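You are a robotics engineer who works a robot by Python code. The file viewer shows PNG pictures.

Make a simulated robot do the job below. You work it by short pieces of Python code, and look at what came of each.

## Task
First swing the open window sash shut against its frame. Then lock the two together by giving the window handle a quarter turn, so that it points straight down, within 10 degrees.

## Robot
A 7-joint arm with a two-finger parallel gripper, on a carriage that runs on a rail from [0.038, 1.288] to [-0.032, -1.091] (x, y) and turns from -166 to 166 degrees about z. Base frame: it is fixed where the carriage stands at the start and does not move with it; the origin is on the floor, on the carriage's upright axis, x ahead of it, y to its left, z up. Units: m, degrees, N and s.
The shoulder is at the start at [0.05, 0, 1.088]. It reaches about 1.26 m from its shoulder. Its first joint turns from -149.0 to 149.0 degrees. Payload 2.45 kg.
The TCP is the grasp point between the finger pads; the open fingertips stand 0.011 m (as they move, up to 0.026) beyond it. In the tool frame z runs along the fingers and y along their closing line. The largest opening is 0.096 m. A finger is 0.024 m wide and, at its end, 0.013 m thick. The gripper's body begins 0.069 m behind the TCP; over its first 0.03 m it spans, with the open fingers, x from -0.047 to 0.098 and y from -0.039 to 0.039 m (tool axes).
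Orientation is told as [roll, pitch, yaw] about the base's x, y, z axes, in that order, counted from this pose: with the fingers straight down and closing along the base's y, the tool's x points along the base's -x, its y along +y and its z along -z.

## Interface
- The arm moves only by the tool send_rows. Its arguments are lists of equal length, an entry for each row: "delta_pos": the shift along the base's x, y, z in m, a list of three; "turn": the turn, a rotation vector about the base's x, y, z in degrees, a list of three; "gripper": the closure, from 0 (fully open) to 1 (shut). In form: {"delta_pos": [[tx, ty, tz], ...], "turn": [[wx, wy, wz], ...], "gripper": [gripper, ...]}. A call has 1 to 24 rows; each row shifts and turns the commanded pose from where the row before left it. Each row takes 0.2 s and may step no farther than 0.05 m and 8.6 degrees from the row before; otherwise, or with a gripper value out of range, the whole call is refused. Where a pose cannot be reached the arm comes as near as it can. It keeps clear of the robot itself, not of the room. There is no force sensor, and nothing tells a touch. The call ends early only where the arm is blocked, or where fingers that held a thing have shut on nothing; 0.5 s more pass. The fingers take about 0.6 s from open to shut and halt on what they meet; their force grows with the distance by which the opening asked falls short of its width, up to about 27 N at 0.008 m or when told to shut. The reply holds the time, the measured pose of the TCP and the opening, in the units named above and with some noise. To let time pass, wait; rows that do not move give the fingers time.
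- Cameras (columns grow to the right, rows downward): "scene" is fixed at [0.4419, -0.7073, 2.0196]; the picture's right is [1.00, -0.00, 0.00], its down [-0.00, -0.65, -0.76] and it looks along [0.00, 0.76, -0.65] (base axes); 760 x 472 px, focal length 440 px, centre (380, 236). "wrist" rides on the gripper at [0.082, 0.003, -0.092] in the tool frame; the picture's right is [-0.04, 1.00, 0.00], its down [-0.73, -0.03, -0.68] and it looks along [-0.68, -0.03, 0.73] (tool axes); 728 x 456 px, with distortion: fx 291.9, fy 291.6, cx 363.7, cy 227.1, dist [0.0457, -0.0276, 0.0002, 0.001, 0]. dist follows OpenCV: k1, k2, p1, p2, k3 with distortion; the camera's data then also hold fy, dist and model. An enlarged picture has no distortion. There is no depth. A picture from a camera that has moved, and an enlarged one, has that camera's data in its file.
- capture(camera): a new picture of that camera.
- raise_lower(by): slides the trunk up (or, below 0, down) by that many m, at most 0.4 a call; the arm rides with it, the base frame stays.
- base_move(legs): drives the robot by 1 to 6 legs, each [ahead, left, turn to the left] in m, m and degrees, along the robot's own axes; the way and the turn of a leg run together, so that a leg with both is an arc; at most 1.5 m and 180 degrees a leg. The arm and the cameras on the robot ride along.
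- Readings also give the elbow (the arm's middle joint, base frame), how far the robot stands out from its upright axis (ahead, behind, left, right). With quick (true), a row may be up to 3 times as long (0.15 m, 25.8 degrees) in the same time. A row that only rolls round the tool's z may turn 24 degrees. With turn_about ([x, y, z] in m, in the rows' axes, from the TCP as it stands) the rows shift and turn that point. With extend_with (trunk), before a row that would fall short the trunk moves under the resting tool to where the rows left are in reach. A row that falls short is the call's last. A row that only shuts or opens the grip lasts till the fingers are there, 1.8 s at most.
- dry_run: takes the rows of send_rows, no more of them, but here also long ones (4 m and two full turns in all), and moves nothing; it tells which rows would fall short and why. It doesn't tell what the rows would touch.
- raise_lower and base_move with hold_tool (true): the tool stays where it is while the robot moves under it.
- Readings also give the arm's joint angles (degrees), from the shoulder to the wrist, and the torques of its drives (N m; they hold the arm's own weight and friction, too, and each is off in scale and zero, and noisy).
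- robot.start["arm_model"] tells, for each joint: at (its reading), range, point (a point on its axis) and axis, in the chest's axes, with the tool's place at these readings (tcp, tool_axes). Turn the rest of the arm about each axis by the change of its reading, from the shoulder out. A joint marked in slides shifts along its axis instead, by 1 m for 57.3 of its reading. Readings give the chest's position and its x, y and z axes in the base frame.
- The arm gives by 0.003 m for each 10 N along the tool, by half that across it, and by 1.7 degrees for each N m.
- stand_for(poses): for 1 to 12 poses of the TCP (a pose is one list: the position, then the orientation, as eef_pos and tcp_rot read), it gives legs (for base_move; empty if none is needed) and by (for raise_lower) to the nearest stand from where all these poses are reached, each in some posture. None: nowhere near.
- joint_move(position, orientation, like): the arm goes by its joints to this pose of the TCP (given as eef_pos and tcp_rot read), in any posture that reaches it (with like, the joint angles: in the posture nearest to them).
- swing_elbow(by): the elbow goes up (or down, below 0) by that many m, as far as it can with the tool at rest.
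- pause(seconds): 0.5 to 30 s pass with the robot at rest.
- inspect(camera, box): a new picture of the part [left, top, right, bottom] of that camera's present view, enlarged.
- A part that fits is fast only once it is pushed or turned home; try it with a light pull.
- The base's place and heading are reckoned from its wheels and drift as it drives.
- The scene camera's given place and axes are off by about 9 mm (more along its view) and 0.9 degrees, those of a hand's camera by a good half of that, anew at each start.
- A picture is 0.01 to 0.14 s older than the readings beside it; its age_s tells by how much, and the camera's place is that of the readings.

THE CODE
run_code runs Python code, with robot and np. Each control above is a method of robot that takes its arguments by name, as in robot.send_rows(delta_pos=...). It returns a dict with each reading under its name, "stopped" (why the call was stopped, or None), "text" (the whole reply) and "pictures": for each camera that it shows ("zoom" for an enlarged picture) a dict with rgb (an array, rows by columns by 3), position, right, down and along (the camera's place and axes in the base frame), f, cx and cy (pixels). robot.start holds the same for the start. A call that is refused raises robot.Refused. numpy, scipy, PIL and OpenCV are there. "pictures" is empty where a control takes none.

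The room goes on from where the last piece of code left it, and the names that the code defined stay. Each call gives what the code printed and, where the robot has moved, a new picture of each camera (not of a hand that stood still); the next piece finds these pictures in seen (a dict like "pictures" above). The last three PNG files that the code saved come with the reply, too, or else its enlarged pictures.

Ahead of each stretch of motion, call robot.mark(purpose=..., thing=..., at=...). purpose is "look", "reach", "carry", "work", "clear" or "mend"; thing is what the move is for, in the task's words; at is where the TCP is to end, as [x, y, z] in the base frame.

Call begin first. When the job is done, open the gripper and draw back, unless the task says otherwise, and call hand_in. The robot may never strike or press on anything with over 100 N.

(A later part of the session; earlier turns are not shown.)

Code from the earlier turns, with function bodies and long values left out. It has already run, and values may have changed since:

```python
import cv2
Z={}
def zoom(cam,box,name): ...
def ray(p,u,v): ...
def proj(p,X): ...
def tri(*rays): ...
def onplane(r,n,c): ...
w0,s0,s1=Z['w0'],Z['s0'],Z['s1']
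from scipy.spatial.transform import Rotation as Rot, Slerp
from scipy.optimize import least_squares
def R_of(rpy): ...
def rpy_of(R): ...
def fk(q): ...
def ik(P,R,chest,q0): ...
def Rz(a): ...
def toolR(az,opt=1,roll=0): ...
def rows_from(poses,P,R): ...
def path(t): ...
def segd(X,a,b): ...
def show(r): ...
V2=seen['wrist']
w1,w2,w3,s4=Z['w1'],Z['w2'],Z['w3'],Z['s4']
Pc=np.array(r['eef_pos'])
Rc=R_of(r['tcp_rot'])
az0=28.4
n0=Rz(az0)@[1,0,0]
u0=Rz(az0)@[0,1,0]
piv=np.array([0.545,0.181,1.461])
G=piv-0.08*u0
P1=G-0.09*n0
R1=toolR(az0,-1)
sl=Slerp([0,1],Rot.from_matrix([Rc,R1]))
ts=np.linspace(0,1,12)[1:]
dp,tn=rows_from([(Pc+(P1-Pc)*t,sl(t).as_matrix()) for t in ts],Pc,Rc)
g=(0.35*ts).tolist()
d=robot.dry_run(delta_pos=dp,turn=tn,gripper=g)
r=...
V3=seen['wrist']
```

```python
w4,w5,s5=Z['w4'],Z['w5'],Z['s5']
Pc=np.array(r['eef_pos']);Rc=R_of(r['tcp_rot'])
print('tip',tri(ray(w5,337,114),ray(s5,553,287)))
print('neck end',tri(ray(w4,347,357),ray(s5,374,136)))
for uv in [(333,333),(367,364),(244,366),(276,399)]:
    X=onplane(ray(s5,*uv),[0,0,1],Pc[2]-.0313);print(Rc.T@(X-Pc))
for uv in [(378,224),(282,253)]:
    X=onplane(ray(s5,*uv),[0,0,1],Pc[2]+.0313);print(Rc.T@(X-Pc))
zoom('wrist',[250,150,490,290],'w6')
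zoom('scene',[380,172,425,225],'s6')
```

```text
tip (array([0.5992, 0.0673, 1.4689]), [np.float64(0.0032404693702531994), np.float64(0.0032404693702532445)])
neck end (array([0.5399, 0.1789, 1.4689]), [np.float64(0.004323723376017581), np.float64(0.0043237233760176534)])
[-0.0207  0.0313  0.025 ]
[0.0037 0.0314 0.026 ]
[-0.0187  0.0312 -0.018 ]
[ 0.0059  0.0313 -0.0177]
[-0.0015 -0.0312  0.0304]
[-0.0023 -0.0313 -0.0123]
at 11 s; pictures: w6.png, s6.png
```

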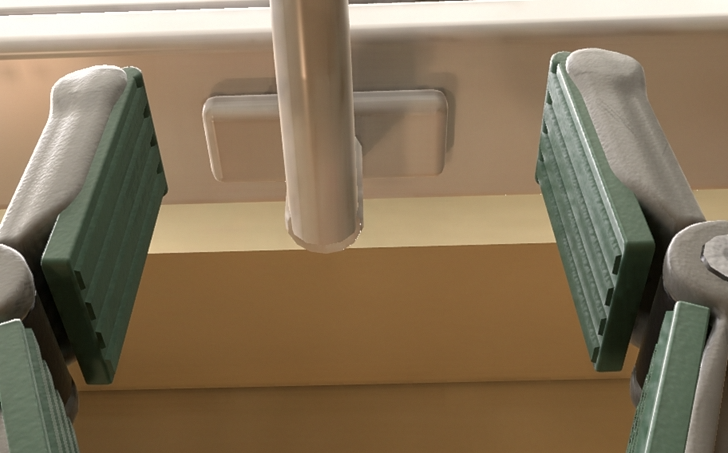

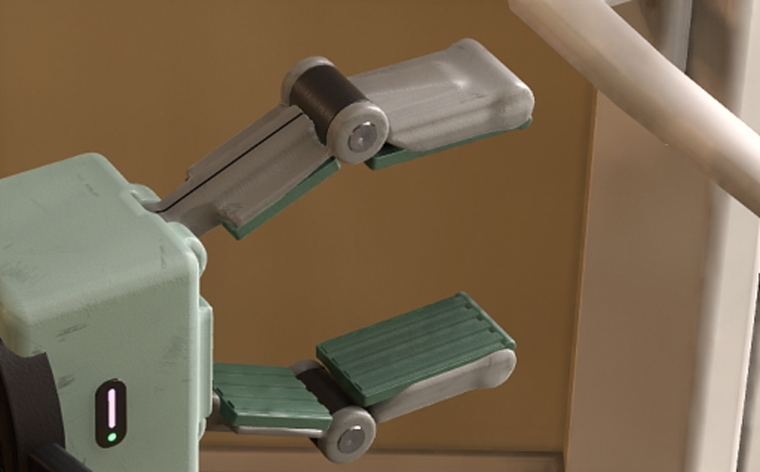

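```python
w6,s6=Z['w6'],Z['s6']
P3,R3=Pc.copy(),Rc.copy()
def corr(p,c):
    B=np.c_[p['right'],p['down'],p['along']];B2=B@Rot.from_rotvec(c[3:]).as_matrix()
    q={k:v for k,v in p.items() if k!='rgb'};q['position']=np.array(p['position'])+B@c[:3]
    q['right'],q['down'],q['along']=B2.T;return q
free={'sillw':[(w0,283,133),(s0,374,413)],'recess':[(w0,318,134),(V2,374,11),(s0,370,362)],
 'gask':[(w0,499,299),(w2,434,387)],'gaskf':[(s1,274,148),(w3,181,324)],'fj':[(w1,326,157),(w2,408,133)]}
def iss(p): return p['position'][2]>2
names=['Ax','Ay','zb','az','lC','lB','zi','lp','zp','off','L','offn','offp','pz0','pz1','pw']
x0=np.r_[np.zeros(12),[.737,-.1,1.063,28.4,.296,.357,1.124,.33,1.468,.04,.125,.045,.01,-.022,.021,.012],np.concatenate([tri(*[ray(*o) for o in v])[0] for v in free.values()])]
def model(x):
    m=dict(zip(names,x[12:28]));n=Rz(m['az'])@[1,0,0];u=Rz(m['az'])@[0,1,0]
    def sp(l,o,z): return np.array([m['Ax'],m['Ay'],z])+l*u-o*n
    def tp(a,b,c): return P3+R3@[a*m['pw'],b*.0313,c]
    obs=[(sp(0,0,m['zb']),[(s0,409,188),(w2,507,221)],1.5),(sp(m['lC'],0,m['zb']),[(s1,217,232),(w3,326,126)],1.5),
     (sp(m['lB'],0,m['zb']),[(s1,164,174),(w3,548,222)],1),(sp(0,0,m['zi']),[(w0,491,279),(w2,441,339),(s0,421,130)],1.5),
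     (sp(m['lp']-m['L'],m['off'],m['zp']),[(w5,337,114),(s5,553,287)],.5),
     (sp(m['lp'],m['offn'],m['zp']),[(w4,347,355),(s5,376,137)],1.2),
     (sp(m['lp'],m['offp'],m['zp']),[(w4,352,215),(s5,443,122)],1.2),
     (tp(-1,1,m['pz1']),[(s6,463,292),(w6,535,180)],.7),(tp(1,1,m['pz1']),[(s6,515,341),(w6,551,54)],.7),
     (tp(-1,1,m['pz0']),[(s6,316,346),(w6,592,368)],.7),(tp(1,1,m['pz0']),[(s6,366,397),(w6,622,240)],.7),
     (tp(1,-1,m['pz1']),[(s6,531,126),(w6,141,69)],.7),(tp(1,-1,m['pz0']),[(s6,374,171),(w6,75,262)],.7),
     (tp(-1,-1,m['pz1']),[(w6,168,192)],.7),(tp(-1,-1,m['pz0']),[(w6,112,382)],.7)]
    for i,v in enumerate(free.values()): obs.append((x[28+3*i:31+3*i],v,1.5))
    return m,sp,obs
def res(x):
    m,sp,obs=model(x);out=[]
    for X,v,sg in obs:
        for p,a,b in v:
            q=corr(p,x[:6] if iss(p) else x[6:12]);dist=np.linalg.norm(X-q['position'])
            out+=list((proj(q,X)-[a,b])/p['f']*dist*1000/sg)
    out+=list(x[:3]/.008)+list(x[3:6]/np.radians(.7))+list(x[6:9]/.004)+list(x[9:12]/np.radians(.45))
    return np.array(out)
sol=least_squares(res,x0,loss='soft_l1',x_scale='jac');x=sol.x;m,sp,obs=model(x)
print(x[:3],np.degrees(x[3:6]),x[6:9],np.degrees(x[9:12]));print({k:round(float(v),4) for k,v in m.items()});print(x[28:].reshape(-1,3));print(res(x).round(1))
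cs,cw=x[:6],x[6:12]
n0=Rz(m['az'])@[1,0,0];u0=Rz(m['az'])@[0,1,0]
piv=sp(m['lp'],m['off'],m['zp']);print('piv',piv,'tip',piv-m['L']*u0)
for off in [0,.005]: print('hinge',onplane(ray(corr(w2,cw),317,222),n0,n0@sp(0,off,0)),onplane(ray(corr(w2,cw),208,383),n0,n0@sp(0,off,0)))
print('corner',onplane(ray(corr(w2,cw),369,159),n0,n0@sp(0,0,0)))
q=corr(w5,cw);print('dia',147/q['f']*((piv-m['L']*u0-q['position'])@q['along']))
print('sill edge',[onplane(ray(corr(s4,cs),*uv),[0,0,1],1.026) for uv in [(361,428),(329,150)]])
```

```text
[-0.0044 -0.0004  0.0026] [-0.3835  0.2784  0.1561] [-0.0016  0.003  -0.0048] [-0.016   0.0772  0.1276]
{'Ax': 0.7302, 'Ay': -0.101, 'zb': 1.0704, 'az': 28.2889, 'lC': 0.2918, 'lB': 0.3523, 'zi': 1.129, 'lp': 0.3268, 'zp': 1.468, 'off': 0.0401, 'L': 0.12, 'offn': 0.0437, 'offp': 0.0097, 'pz0': -0.0218, 'pz1': 0.0207, 'pw': 0.0117}
[[ 0.6928 -0.2219  1.0281]
 [ 0.6953 -0.1937  1.0314]
 [ 0.755  -0.0863  1.1315]
 [ 0.6232  0.1736  1.1288]
 [ 0.7833 -0.1465  1.0295]]
[-0.7  0.2  0.4  0.5  0.1  1.7  0.4  0.1 -0.1 -0.4 -0.2  0.1  0.6 -0.5
 -0.9  0.3  1.5  1.5 -0.1 -0.  -0.  -0.1  0.2 -0.1  0.2  1.7 -0.1  1.5
  0.5 -0.4  0.1 -0.4  0.3 -1.2 -0.6 -0.2  0.3 -0.3  0.5 -1.9 -0.9  0.9
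  0.  -1.8 -0.9  0.6 -1.1  1.4 -0.5 -0.2  0.   3.   0.7 -0.2 -0.5 -1.1
  1.8  0.8 -0.8 -0.4  0.2 -0.8  0.5  1.3  0.3 -0.7  0.1  0.1  0.  -0.
 -0.   0.  -0.1 -0.1 -0.  -0.  -0.   0.   0.  -0.  -0.6 -0.1  0.3 -0.5
  0.4  0.2 -0.4  0.7 -1.2 -0.   0.2  0.3]
piv [0.54   0.1678 1.468 ] tip [0.5969 0.0621 1.468 ]
hinge [ 0.7611 -0.1584  1.1046] [ 0.7612 -0.1586  1.1842]
hinge [ 0.7556 -0.1587  1.1079] [ 0.7557 -0.1589  1.1863]
corner [ 0.7595 -0.1554  1.0692]
dia 0.014948034023196995
sill edge [array([ 0.6342, -0.2172,  1.026 ]), array([0.6463, 0.0922, 1.026 ])]
at 11 s; pictures: none, as the robot has not moved
```

```python
az0=m['az'];G=piv-0.08*u0-0.001*n0;Rg=toolR(az0,-1)
# rows continue from the commanded pose
Pc=np.array(r['eef_pos']);Rc=R_of(r['tcp_rot'])
D=G-Pc;Dn=(D@n0)*n0;Dl=D-Dn
poses=[(Pc+Dn*a+Dl*b,Rg) for a,b in [(.2,.45),(.45,.85),(.7,1),(.88,1),(1,1)]]
dp,tn=rows_from(poses,Pc,Rc)
robot.mark(purpose='reach',thing='window handle',at=G.tolist())
r=robot.send_rows(delta_pos=dp+[[0,0,0]],turn=tn+[[0,0,0]],gripper=[.39,.43,.47,.51,.55,1]);show(r);print(G)
zoom('scene',[390,140,490,225],'s7')
```

```text
{'stopped': None, 't': 13.4, 'eef_pos': [0.5762, 0.0957, 1.4681], 'tcp_rot': [-90.1, 0.2, 118.5], 'width': 0.016, 'joint angles': [-39.3, 130.4, 3.6, 3.6, -16.4, -41.4, -77.8], 'joint torques': [1.83, 15.49, 24.68, 18.89, -0.03, 1.65, -0.24], 'robot x, y, heading': [-0.009, -0.2972, 0.1], 'chest position': [-0.0076, -0.2888, 1.0884]}
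[0.577  0.0968 1.468 ]
at 13 s; pictures: scene, wrist, s7.png
```

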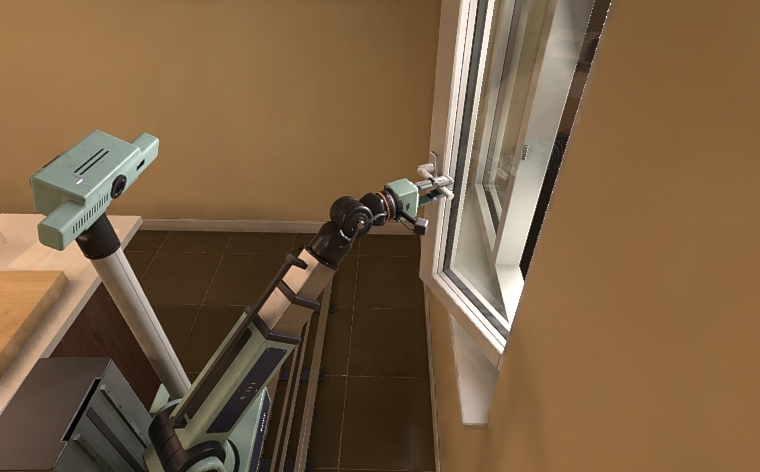

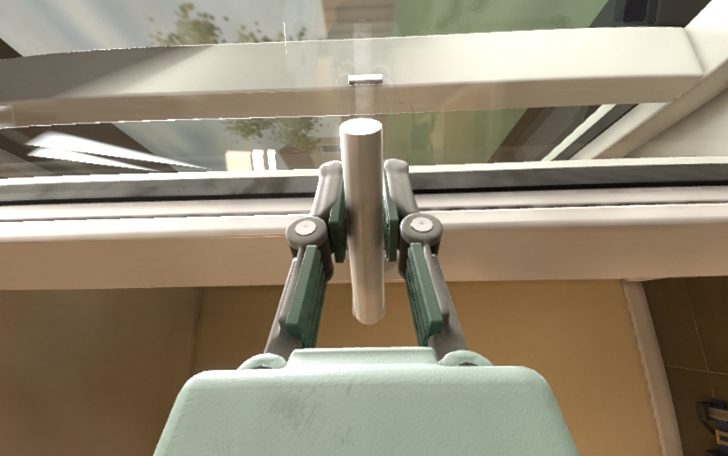

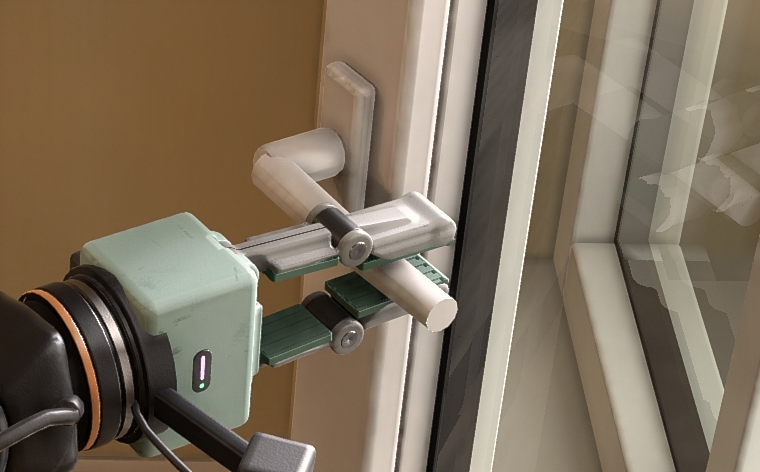

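```python
V4=seen['wrist'];r4=r
H=np.array([0.758,-0.158,1.468])
Pg=np.array(r['eef_pos']);Rg=R_of(r['tcp_rot'])
def sw(a): return H+Rz(-a)@(Pg-H),Rz(-a)@Rg
angs=[1,3,5.5,8.5,11.5,14.5,17.5,20.5,23,25,26.5,27.5,28]
dp,tn=rows_from([sw(a) for a in angs],Pg,Rg)
d=robot.dry_run(delta_pos=dp,turn=tn,gripper=[1]*len(dp));print(d['text'])
robot.mark(purpose='work',thing='window sash',at=sw(30)[0].tolist())
r=robot.send_rows(delta_pos=dp,turn=tn,gripper=[1]*len(dp));show(r);print(sw(28)[0],rpy_of(sw(28)[1]))
zoom('scene',[460,120,560,205],'s8')
zoom('scene',[450,220,550,320],'s9')
```

```text
every row is in reach
{'stopped': None, 't': 16.6, 'eef_pos': [0.7176, 0.1521, 1.4679], 'tcp_rot': [-89.8, -0.1, 90.2], 'width': 0.016, 'joint angles': [-43.9, 120.9, 8.0, 8.0, -61.7, -51.7, -40.9], 'joint torques': [1.85, 22.15, 21.17, 16.86, -0.65, 1.42, -0.32], 'robot x, y, heading': [-0.009, -0.2972, 0.1], 'chest position': [-0.0077, -0.2888, 1.0884]}
[0.7166 0.1514 1.4681] [-90.1   0.2  90.5]
at 17 s; pictures: scene, wrist, s8.png, s9.png
```

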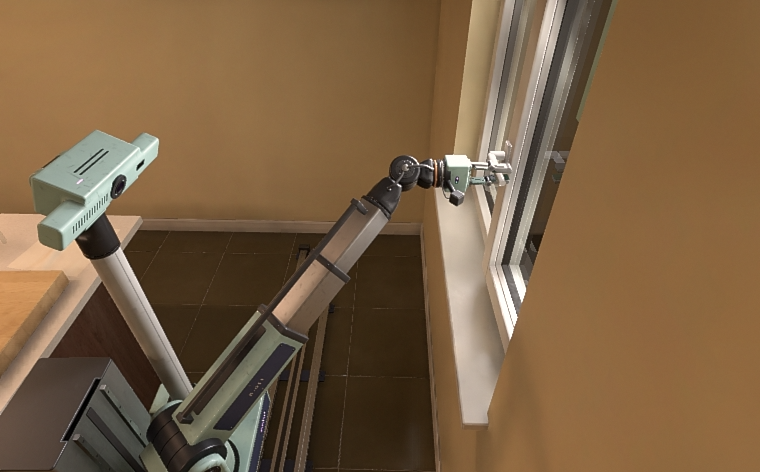

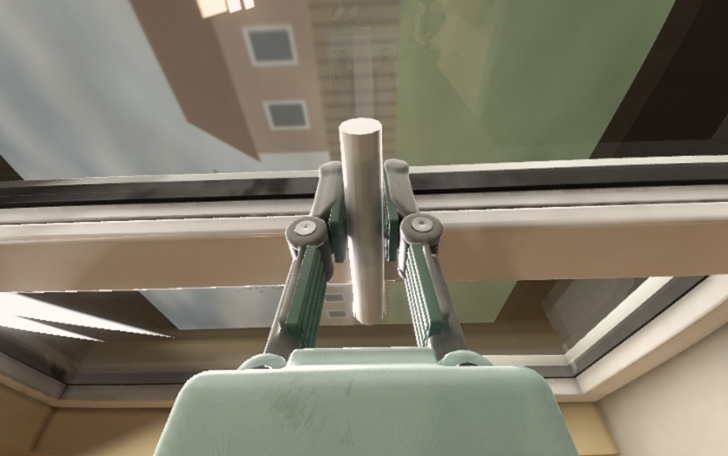

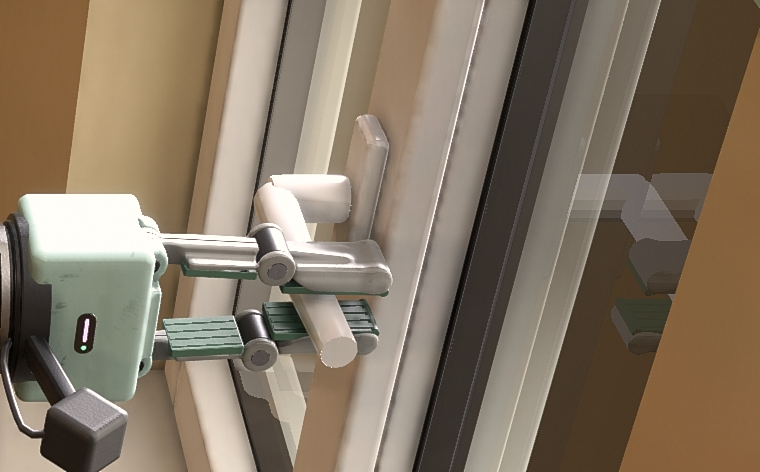

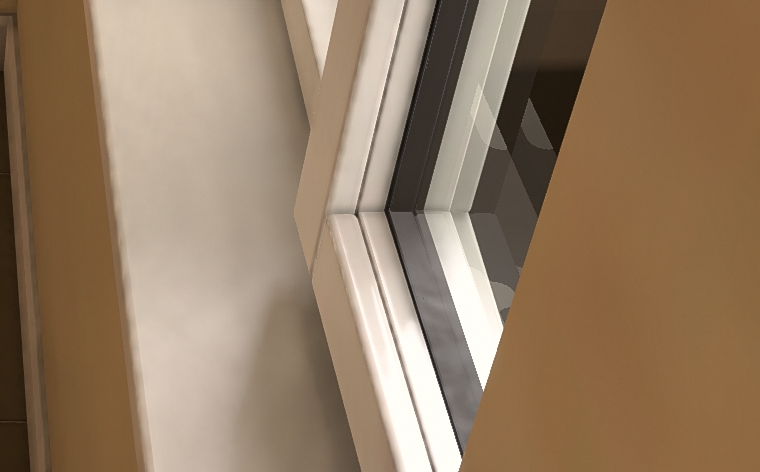

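```python
s9=Z['s9']
def hdir(p,a,b,z,c=cs):
    A=onplane(ray(corr(p,c),*a),[0,0,1],z);B=onplane(ray(corr(p,c),*b),[0,0,1],z);d=B-A;return A,B,np.degrees(np.arctan2(-d[0],d[1]))
print('sash',hdir(s9,(361,470),(294,211),1.0704));print('sill',hdir(s9,(141,470),(82,2),1.02))
r5=r
angs=[28.8,29.5,30,30.4]
dp,tn=rows_from([sw(a) for a in angs],*sw(28))
r=robot.send_rows(delta_pos=dp,turn=tn,gripper=[1]*len(dp));show(r);print(sw(30.4)[0],rpy_of(sw(30.4)[1]))
zoom('scene',[460,120,560,205],'s10')
zoom('scene',[450,220,550,320],'s11')
```

```text
sash (array([0.7588, 0.0474, 1.0704]), array([0.7593, 0.2589, 1.0704]), np.float64(-0.1374202990487098))
sill (array([0.6431, 0.0885, 1.02  ]), array([0.6556, 0.5399, 1.02  ]), np.float64(-1.5904069549911821))
{'stopped': None, 't': 17.7, 'eef_pos': [0.7263, 0.1531, 1.4679], 'tcp_rot': [-90.1, -0.1, 88.2], 'width': 0.016, 'joint angles': [-43.8, 120.3, 8.4, 8.4, -63.6, -52.8, -39.2], 'joint torques': [4.02, 21.69, 23.36, 19.06, -0.76, 1.33, -0.22], 'robot x, y, heading': [-0.009, -0.2973, 0.1], 'chest position': [-0.0084, -0.2898, 1.0882]}
[0.7296 0.1528 1.4681] [-90.1   0.2  88.1]
at 18 s; pictures: scene, wrist, s10.png, s11.png
```

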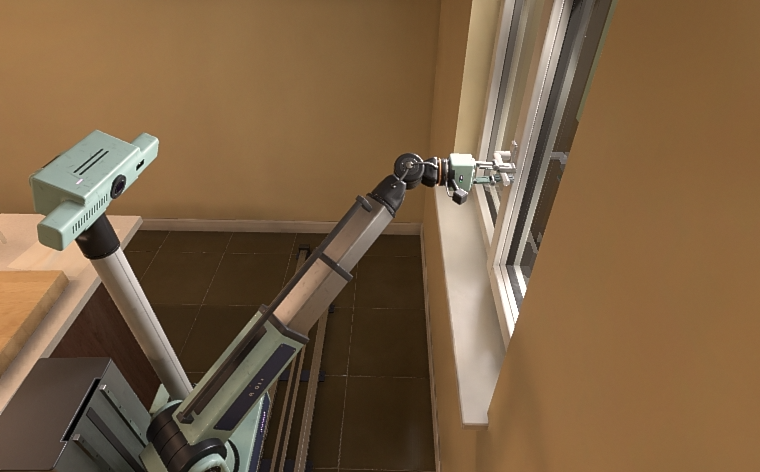

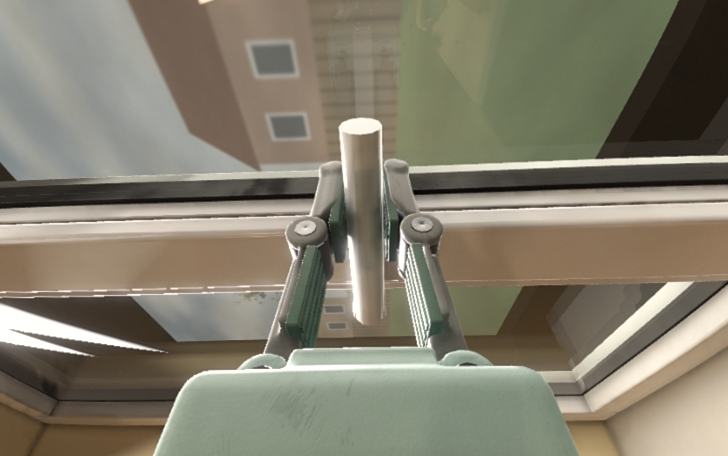

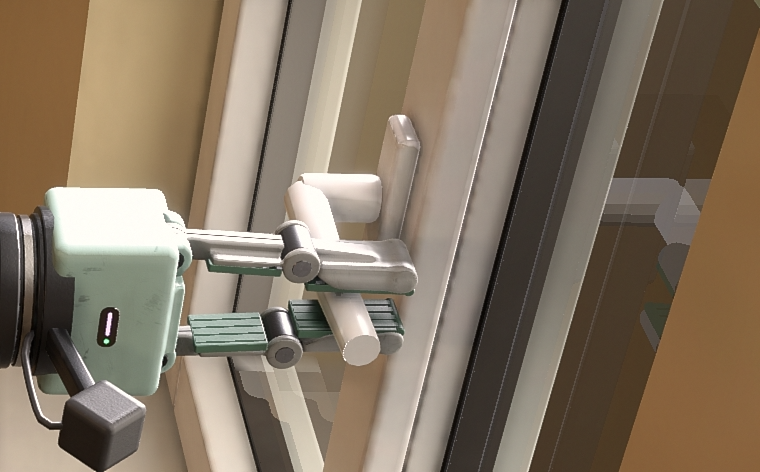

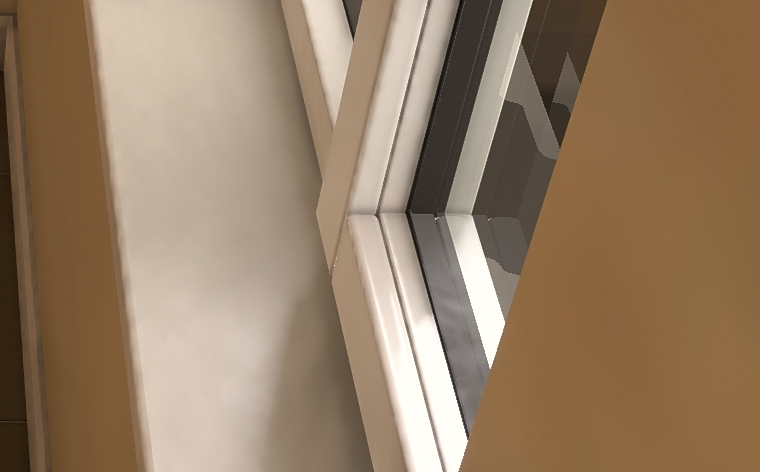

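```python
s11=Z['s11'];r6=r;V6=seen['wrist']
print('sash',hdir(s11,(373,470),(316,211),1.0704));print('frame foot',hdir(s11,(322,178),(281,2),1.029), x[-3:])
Pm=np.array(r['eef_pos']);Pk,Rk=sw(30.4)
azc=-1.7;nc=Rz(azc)@[1,0,0];uc=Rz(azc)@[0,1,0]
pvc=H+Rz(-30)@(piv-H);print(pvc,(pvc-Pm)@uc)
print('tip',tri(ray(corr(V6,cw),360,126),ray(corr(Z['s10'],cs),361,349)))
def tr(a):
    M=Rot.from_rotvec(nc*np.radians(a)).as_matrix();return pvc+M@(Pk-pvc),M@Rk
dp,tn=rows_from([tr(a) for a in np.linspace(6,90,15)],Pk,Rk)
print(robot.dry_run(delta_pos=dp,turn=tn,gripper=[1]*len(dp))['text'])
zoom('wrist',[250,100,480,340],'w7')
```

```text
sash (array([0.7657, 0.0474, 1.0704]), array([0.7736, 0.2588, 1.0704]), np.float64(-2.149692278334602))
frame foot (array([0.7987, 0.3333, 1.029 ]), array([0.8052, 0.5275, 1.029 ]), np.float64(-1.9180644622704122)) [ 0.7833 -0.1465  1.0295]
[0.7321 0.2331 1.468 ] 0.08014301521192645
tip (array([0.7271, 0.1129, 1.4687]), [np.float64(0.0001030024326907314), np.float64(0.00010300243269108048)])
every row is in reach
at 18 s; pictures: scene, wrist, w7.png
```

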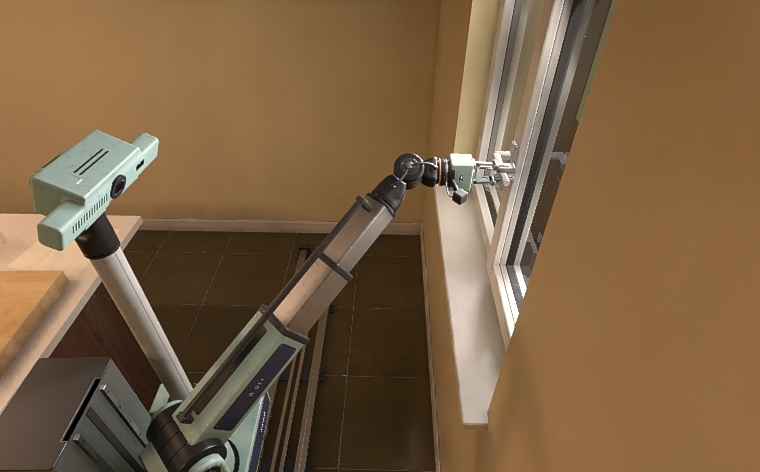

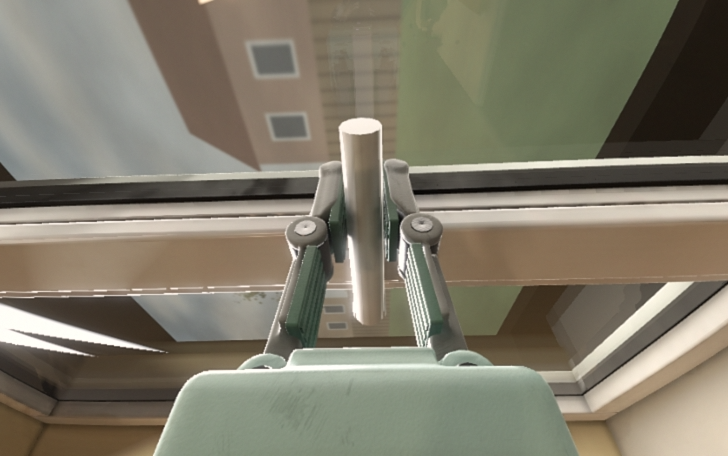

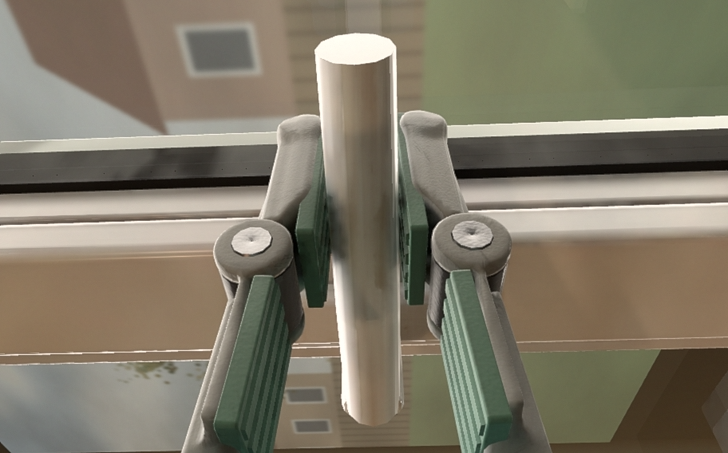

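```python
robot.mark(purpose='work',thing='window handle',at=tr(90)[0].tolist())
dp,tn=rows_from([tr(a) for a in [2,5,9,13,17,20]],Pk,Rk)
r=robot.send_rows(delta_pos=dp,turn=tn,gripper=[1]*len(dp));show(r);cur=20
def lag(r,a):
    p,R=tr(a);return np.array(r['eef_pos'])-p,np.degrees(Rot.from_matrix(R_of(r['tcp_rot'])@R.T).as_rotvec())
e,w=lag(r,20);print(e,w)
if r['stopped'] is None and np.linalg.norm(e[1:])<.004 and np.linalg.norm(w)<2.5 and r['width']<.019:
    dp,tn=rows_from([tr(a) for a in [23,27,32,37,42,47,52,57,62,67,72,77,81,85,88,90]],*tr(20))
    r=robot.send_rows(delta_pos=dp,turn=tn,gripper=[1]*len(dp));show(r);cur=90;print(lag(r,90))
zoom('scene',[460,130,560,225],'s12')
```

```text
{'stopped': None, 't': 19.4, 'eef_pos': [0.7267, 0.1558, 1.4508], 'tcp_rot': [-90.6, -18.5, 88.1], 'width': 0.0188, 'joint angles': [-44.0, 118.7, 8.2, 8.2, -65.8, -52.2, -18.4], 'joint torques': [1.2, 1.09, 8.14, 2.92, 3.51, -2.12, 0.61], 'robot x, y, heading': [-0.009, -0.2973, 0.1], 'chest position': [-0.0108, -0.2894, 1.089]}
[-0.003  -0.0018  0.0102] [-1.3171 -0.4975 -0.1753]
at 19 s; pictures: scene, wrist, s12.png
```

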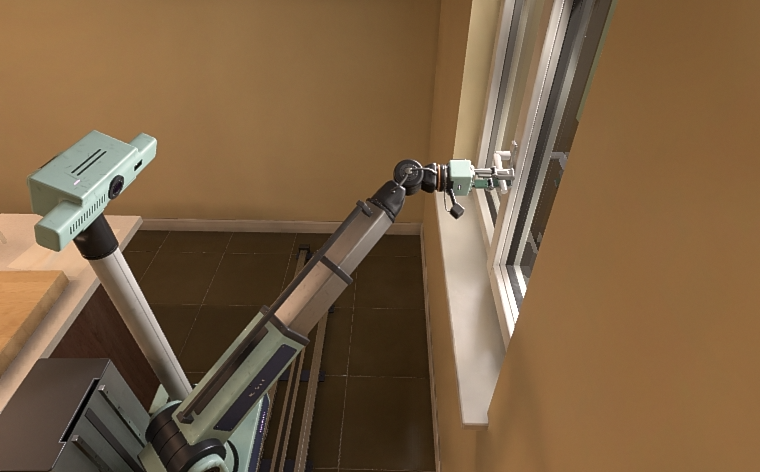

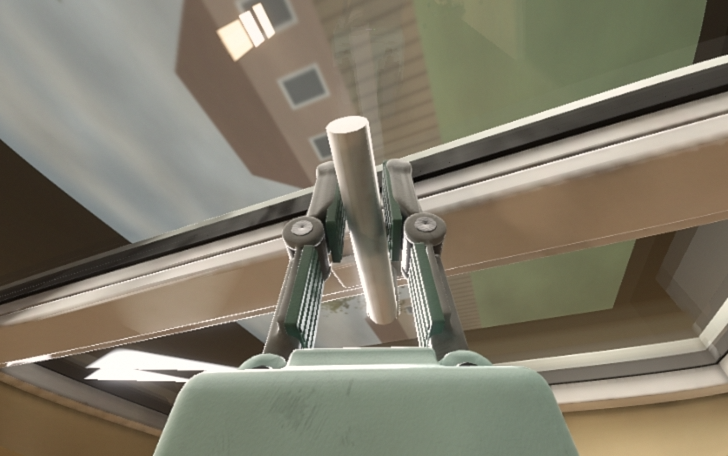

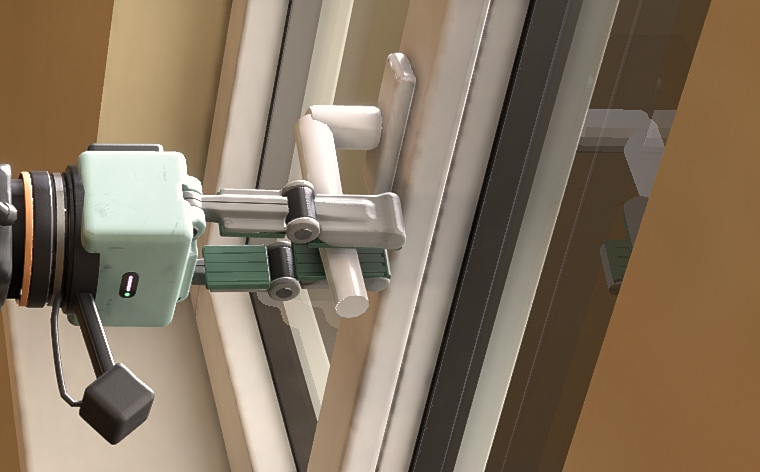

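```python
r7=r
a=zoom('scene',[450,220,550,320],'s13');b=zoom('scene',[460,120,560,205],'s14');zoom('wrist',[250,100,480,340],'w8')
def shift(p,q,box):
    l,t,rr,bb=box;A=cv2.cvtColor(p['rgb'],cv2.COLOR_RGB2GRAY).astype(np.float32);B=cv2.cvtColor(q['rgb'],cv2.COLOR_RGB2GRAY).astype(np.float32)
    M=cv2.matchTemplate(B[t-20:bb+20,l-40:rr+40],A[t:bb,l:rr],cv2.TM_CCOEFF_NORMED);j,i=np.unravel_index(M.argmax(),M.shape)
    dx=0.5*(M[j,i-1]-M[j,i+1])/(M[j,i-1]-2*M[j,i]+M[j,i+1]) if 0<i<M.shape[1]-1 else 0
    return round(float(i-40+dx),2),int(j-20),round(float(M.max()),3)
print('corner px',shift(s9,s11,(320,170,420,260)),shift(s11,a,(340,170,440,260)));print('plate px',shift(Z['s10'],b,(380,105,430,170)))
print('tip',tri(ray(corr(seen['wrist'],cw),347,124),ray(corr(Z['s12'],cs),351,306)))
print('keeper top',tri(ray(corr(V4,cw),349,78),ray(corr(Z['s2'],cs),399,76)),'bottom',tri(ray(corr(V4,cw),383,77),ray(corr(Z['s2'],cs),391,119),ray(corr(w5,cw),481,158)))
print('mullion foot',tri(ray(corr(V4,cw),703,74),ray(corr(s1,cs),522,117)),tri(ray(corr(V4,cw),686,27),ray(corr(s1,cs),635,117)))
```

```text
corner px (20.42, 2, 0.976) (0.0, 0, 1.0)
plate px (0.0, 0, 0.996)
tip (array([0.7268, 0.1146, 1.4437]), [np.float64(0.00017507869120731914), np.float64(0.00017507869120750752)])
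keeper top (array([0.8023, 0.2438, 1.4871]), [np.float64(0.001106424557857915), np.float64(0.0011064245578579106)]) bottom (array([0.8037, 0.2446, 1.4472]), [np.float64(0.00011421461932656456), np.float64(0.0002816222491806943), np.float64(0.00039303951509665525)])
mullion foot (array([0.7979, 0.2515, 1.0788]), [np.float64(0.001448175884731496), np.float64(0.001448175884731462)]) (array([0.8695, 0.2492, 1.077 ]), [np.float64(0.0013869338914397793), np.float64(0.001386933891439976)])
at 19 s; pictures: s13.png, s14.png, w8.png
```

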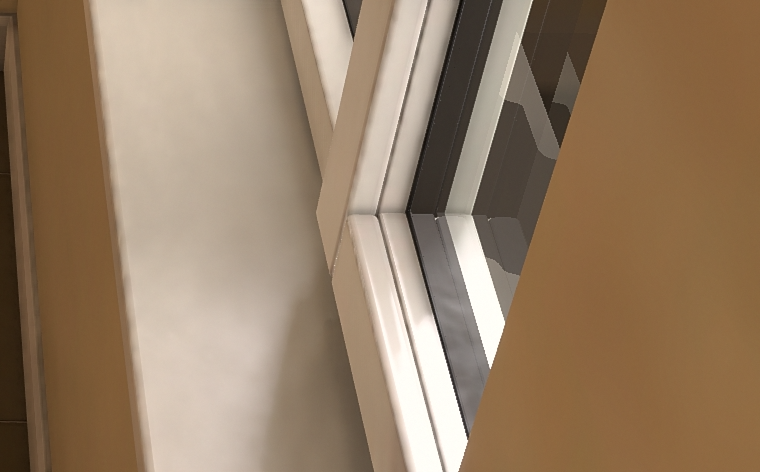

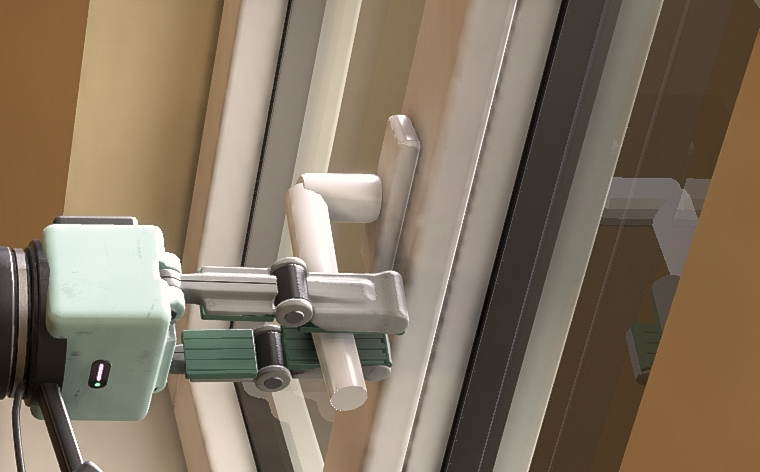

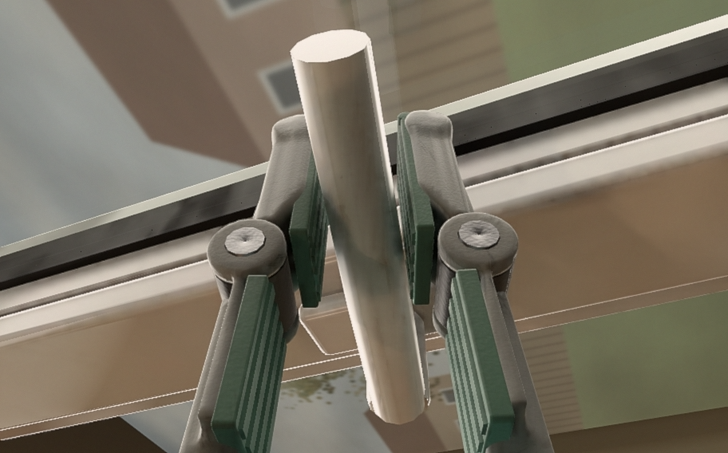

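```python
def trp(a,d):
    p,R=tr(a);return p+d*nc,R
robot.mark(purpose='work',thing='window sash',at=trp(11,.006)[0].tolist())
dp,tn=rows_from([trp(16,.0005),trp(12,.002),trp(11,.004),trp(11,.006)],*tr(20))
r=robot.send_rows(delta_pos=dp,turn=tn,gripper=[1]*len(dp));show(r);print(lag(r,11))
a=zoom('scene',[450,220,550,320],'s15');b=zoom('scene',[460,120,560,205],'s16');zoom('wrist',[250,100,480,340],'w9')
print('corner px',shift(s11,a,(340,170,440,260)));print('plate px',shift(Z['s10'],b,(380,105,430,170)))
```

```text
{'stopped': None, 't': 20.5, 'eef_pos': [0.727, 0.1554, 1.4508], 'tcp_rot': [-89.8, -11.9, 87.8], 'width': 0.0158, 'joint angles': [-43.9, 119.1, 8.2, 8.2, -64.6, -52.8, -26.0], 'joint torques': [8.6, 23.4, 31.08, 28.51, -1.86, 2.42, -0.79], 'robot x, y, heading': [-0.009, -0.2972, 0.1], 'chest position': [-0.0089, -0.289, 1.0874]}
(array([-0.0026,  0.0011, -0.002 ]), array([ 1.1085,  0.2165, -0.245 ]))
corner px (0.01, 0, 1.0)
plate px (0.01, 0, 0.996)
at 21 s; pictures: scene, wrist, s15.png, s16.png, w9.png
```

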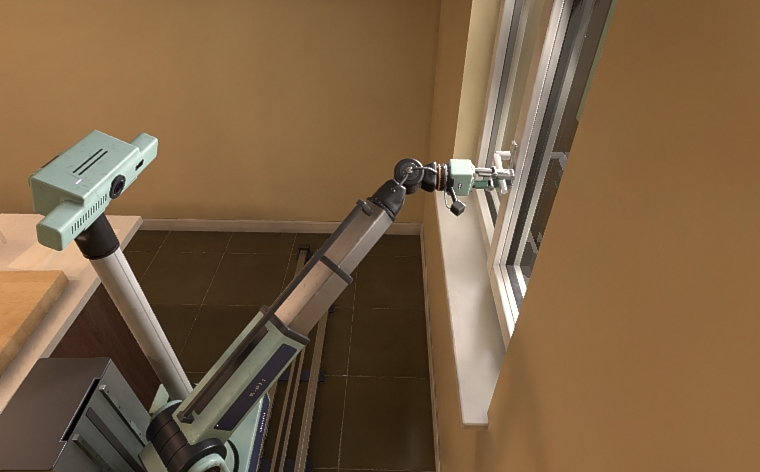

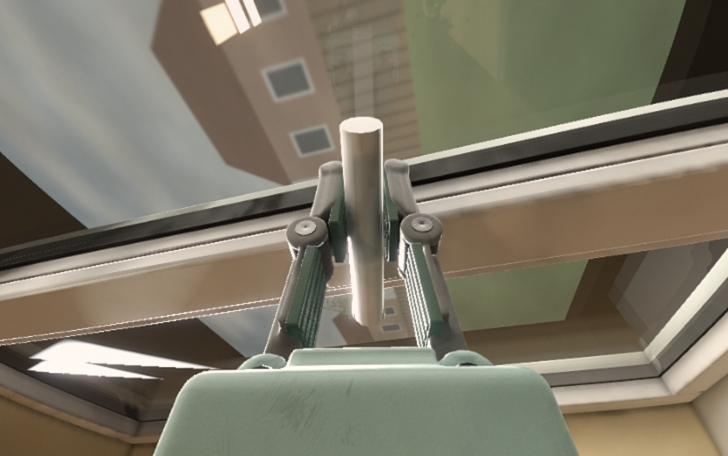

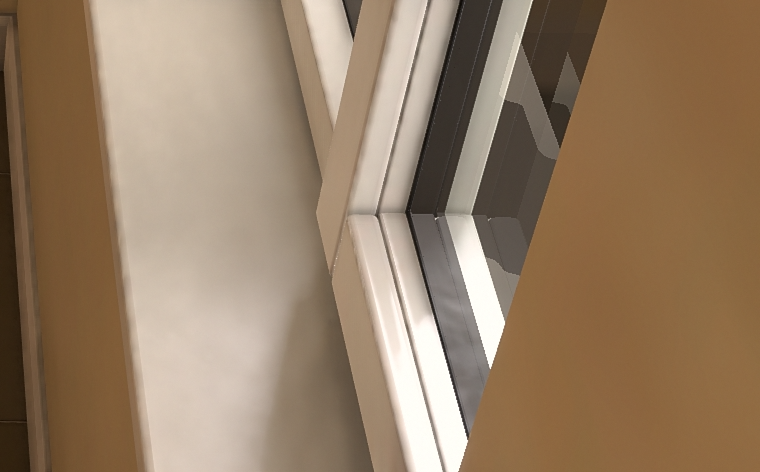

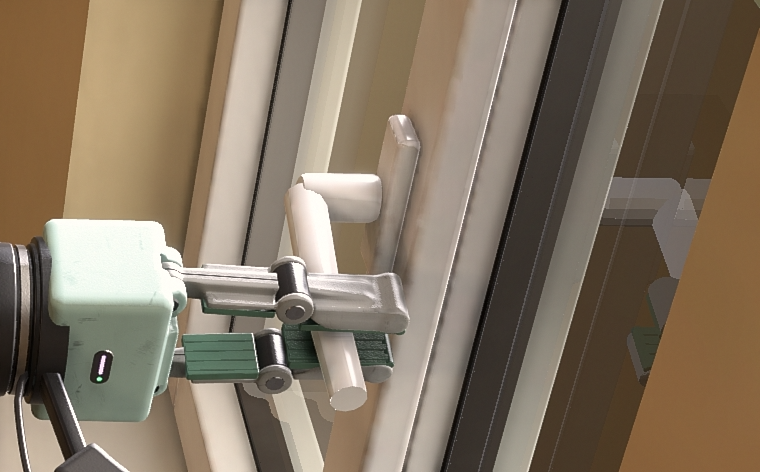

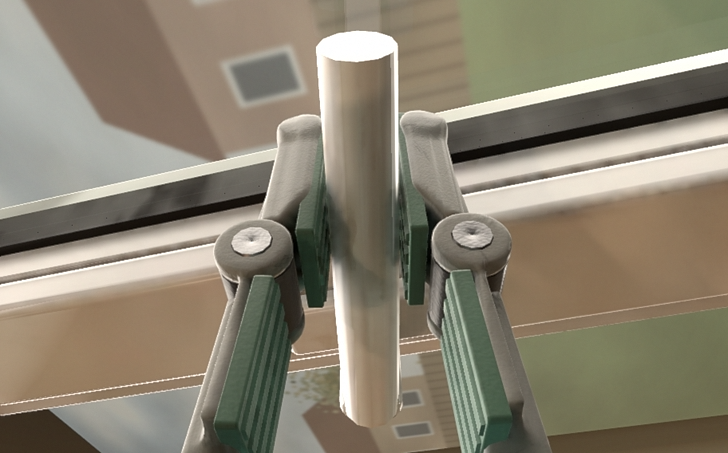

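```python
r8=r
print('lever tip px',shift(Z['s14'],Z['s16'],(320,385,380,420)))
zoom('scene',[478,268,520,345],'e0');zoom('scene',[420,180,520,430],'e1');zoom('scene',[465,180,505,260],'e2')
def wrench(rr,base):
    q=np.array(rr['joint angles']);p,R=fk(q);J=[]
    for i in range(7):
        q2=q.copy();q2[i]+=.01;p2,R2=fk(q2);J.append(np.r_[p2-p,Rot.from_matrix(R2@R.T).as_rotvec()]/np.radians(.01))
    return np.linalg.lstsq(np.array(J),np.array(rr['joint torques'])-base['joint torques'],rcond=None)[0]
for rr in (r6,r7,r8): print(wrench(rr,r5).round(2))
```

```text
lever tip px (-0.2, 0, 0.942)
[ 3.75 -0.59  0.41  0.1  -0.02 -0.1 ]
[ -1.09   0.54 -27.33   0.93  -0.2   -0.21]
[13.8  -1.25  5.86 -0.48 -0.23  0.24]
at 21 s; pictures: e0.png, e1.png, e2.png
```

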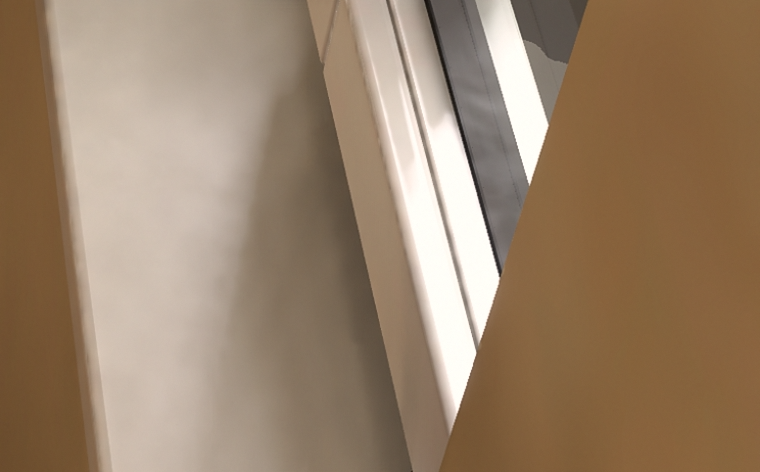

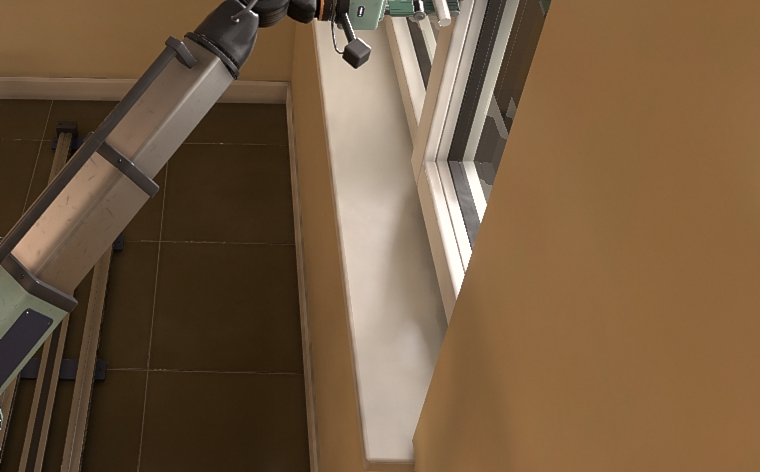

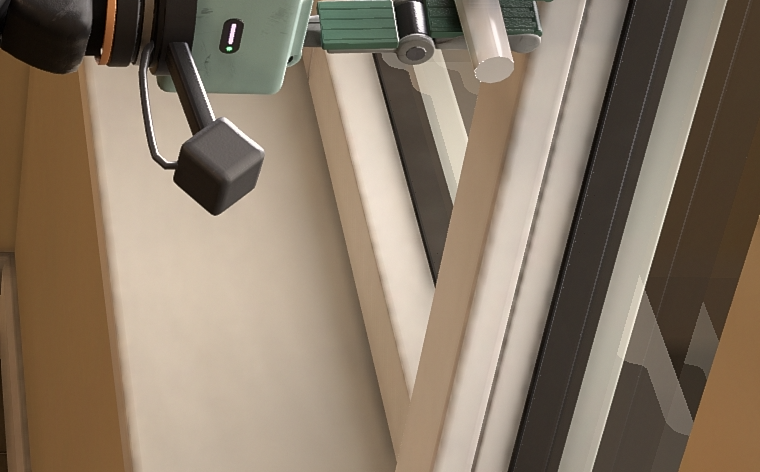

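```python
from scipy.ndimage import gaussian_filter
def edge(p,a,b,sign,z=1.05,w=4,ch=2):
    g=gaussian_filter(p['rgb'][...,ch].astype(float),1.0,order=(0,1))*sign;pts=[]
    for v in range(min(a[1],b[1]),max(a[1],b[1])):
        u=int(round(a[0]+(b[0]-a[0])*(v-a[1])/(b[1]-a[1])));i=u-w+g[v,u-w:u+w+1].argmax()
        den=g[v,i-1]-2*g[v,i]+g[v,i+1]
        if den<0 and abs(i-u)<w: pts.append((i+.5*(g[v,i-1]-g[v,i+1])/den,v))
    pts=np.array(pts);c=np.polyfit(pts[:,1],pts[:,0],1)
    for _ in range(3):
        e=pts[:,0]-np.polyval(c,pts[:,1]);pts=pts[abs(e)<2.2*e.std()];c=np.polyfit(pts[:,1],pts[:,0],1)
    return round(hdir(p,(np.polyval(c,a[1]),a[1]),(np.polyval(c,b[1]),b[1]),z)[2],3),len(pts),round(e.std(),2)
e0,e1,e2=Z['e0'],Z['e1'],Z['e2']
print('sash low',edge(e0,(411,462),(327,78),1));print('sash gasket',edge(e0,(498,268),(426,6),-1))
print('frame foot',edge(e2,(395,440),(315,105),1,ch=0));print('fixed gasket',edge(e2,(434,280),(375,62),-1))
print('sill',edge(e0,(103,460),(46,8),1,w=6),edge(e1,(365,450),(317,30),1))
print('baseboard',edge(e1,(309,465),(287,110),1,z=0,ch=0,w=3))
print('sash at 28',edge(s9,(359,462),(315,292),1),'now',edge(Z['s15'],(371,462),(334,292),1),'open',edge(s4,(448,279),(335,150),1))
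```

```text
sash low (np.float64(-1.935), 364, np.float64(0.06))
sash gasket (np.float64(-1.898), 255, np.float64(0.07))
frame foot (np.float64(-1.933), 286, np.float64(0.04))
fixed gasket (np.float64(-1.922), 214, np.float64(0.04))
sill (np.float64(-2.126), 387, np.float64(0.32)) (np.float64(-2.006), 416, np.float64(0.2))
baseboard (np.float64(-1.946), 352, np.float64(0.06))
sash at 28 (np.float64(0.079), 169, np.float64(0.05)) now (np.float64(-1.93), 165, np.float64(0.05)) open (np.float64(29.004), 28, np.float64(2.73))
at 21 s; pictures: none, as the robot has not moved
```

```python
def tq(a,b,d): return tr(a)[0]+d*nc,tr(b)[1]
def hang(rr):
    v=np.array(rr['eef_pos'])-pvc;return np.degrees(np.arctan2(-v[2],-v@uc)),np.hypot(v[2],v@uc),v@nc
robot.mark(purpose='work',thing='window handle',at=tr(90)[0].tolist())
cmd=(11,11,.006)
def go(seq):
    global cmd,r
    dp,tn=rows_from([tq(*c) for c in seq],*tq(*cmd));cmd=seq[-1]
    r=robot.send_rows(delta_pos=dp,turn=tn,gripper=[1]*len(dp));show(r);print('angle,radius,depth',hang(r),'wrench',wrench(r,r5).round(2))
go([(14,13,.005),(18,16,.004),(22,19,.003),(25,21.5,.003)])
zoom('scene',[460,130,560,225],'s17');zoom('wrist',[250,100,480,340],'w10')
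```

```text
{'stopped': None, 't': 21.8, 'eef_pos': [0.7265, 0.1582, 1.4464], 'tcp_rot': [-90.9, -20.0, 88.0], 'width': 0.0177, 'joint angles': [-44.1, 118.2, 8.2, 8.2, -66.5, -52.2, -16.2], 'joint torques': [2.42, -0.8, 10.18, 5.44, 3.74, -1.86, 0.52], 'robot x, y, heading': [-0.009, -0.2973, 0.1], 'chest position': [-0.0113, -0.2914, 1.0885]}
angle,radius,depth (np.float64(16.036679696051706), np.float64(0.0780777178623234), np.float64(-0.0033624332953145685)) wrench [  2.64   0.83 -28.32   0.83  -0.28   0.04]
at 22 s; pictures: scene, wrist, s17.png, w10.png
```

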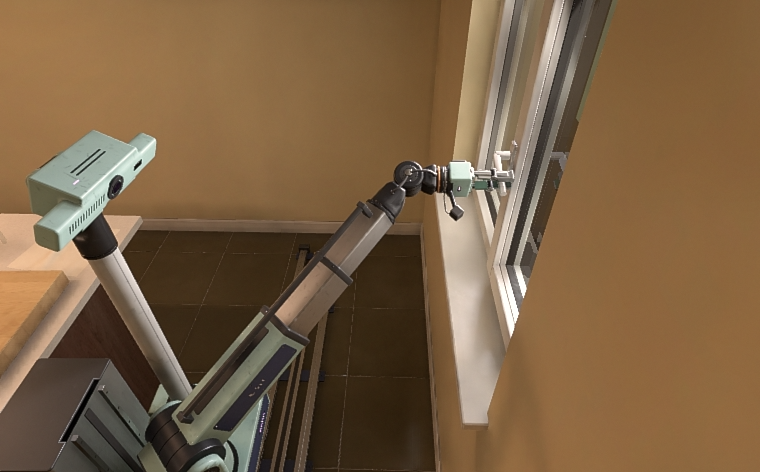

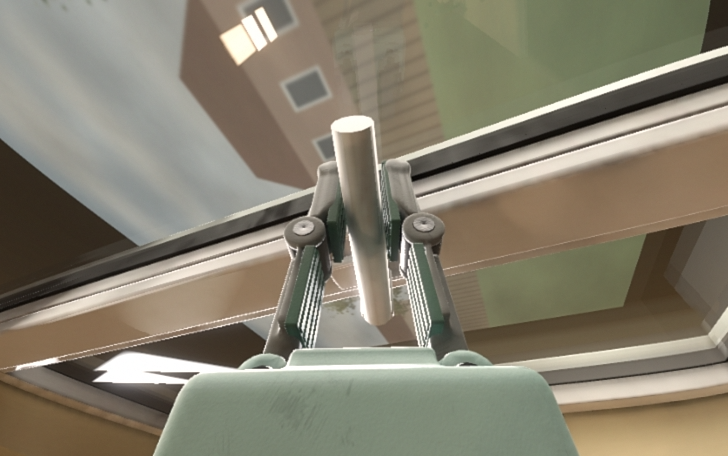

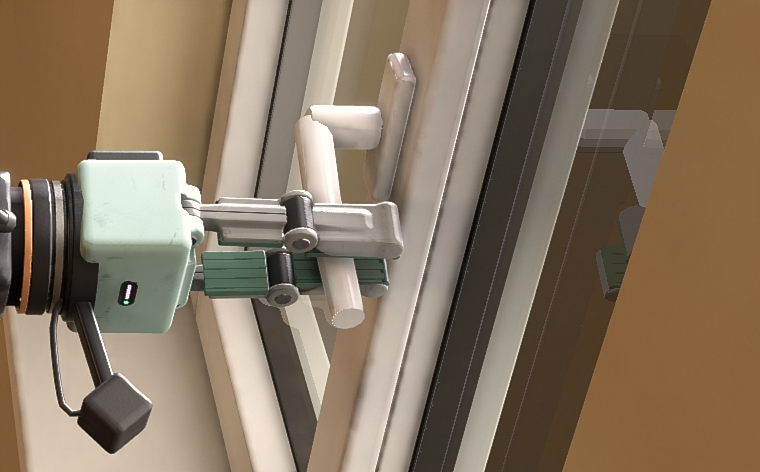

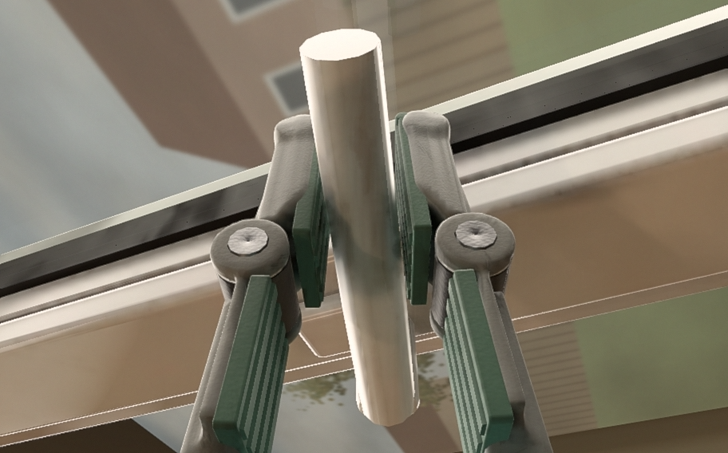

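```python
go([(a,a-4,.003) for a in [28,32,36,40,44,48,52]])
F=wrench(r,r5)
if r['stopped'] is None and hang(r)[0]>39 and np.linalg.norm(F[:3])<42:
    go([(a,a-4,.003) for a in [56,60,64,68,72,76,80,84,88,91,94,96]])
zoom('scene',[460,130,560,225],'s18');zoom('wrist',[250,100,480,340],'w11')
```

```text
{'stopped': None, 't': 23.7, 'eef_pos': [0.728, 0.1758, 1.4134], 'tcp_rot': [-90.6, -46.4, 87.9], 'width': 0.0177, 'joint angles': [-45.3, 115.7, 8.2, 8.2, -68.9, -52.6, 13.6], 'joint torques': [-4.71, 0.63, 20.4, 16.99, 4.1, 1.23, 0.64], 'robot x, y, heading': [-0.009, -0.2973, 0.1], 'chest position': [-0.0099, -0.2931, 1.0884]}
angle,radius,depth (np.float64(43.550465390023284), np.float64(0.07920133055554664), np.float64(-0.0023852194010334964)) wrench [  3.55  11.77 -23.31   0.94  -0.59   0.1 ]
{'stopped': None, 't': 26.6, 'eef_pos': [0.7287, 0.2259, 1.3901], 'tcp_rot': [64.5, -89.3, -67.3], 'width': 0.0183, 'joint angles': [-48.2, 112.9, 8.9, 8.9, -72.0, -54.8, 61.7], 'joint torques': [-11.06, 16.12, 40.78, 39.9, 2.01, 6.79, 0.49], 'robot x, y, heading': [-0.009, -0.2973, 0.1], 'chest position': [-0.0103, -0.2934, 1.0884]}
angle,radius,depth (np.float64(84.64153248984539), np.float64(0.07821096707372428), np.float64(-0.0031718063276139413)) wrench [ 8.14 23.71  0.11  0.81 -0.24  0.77]
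at 27 s; pictures: scene, wrist, s18.png, w11.png
```

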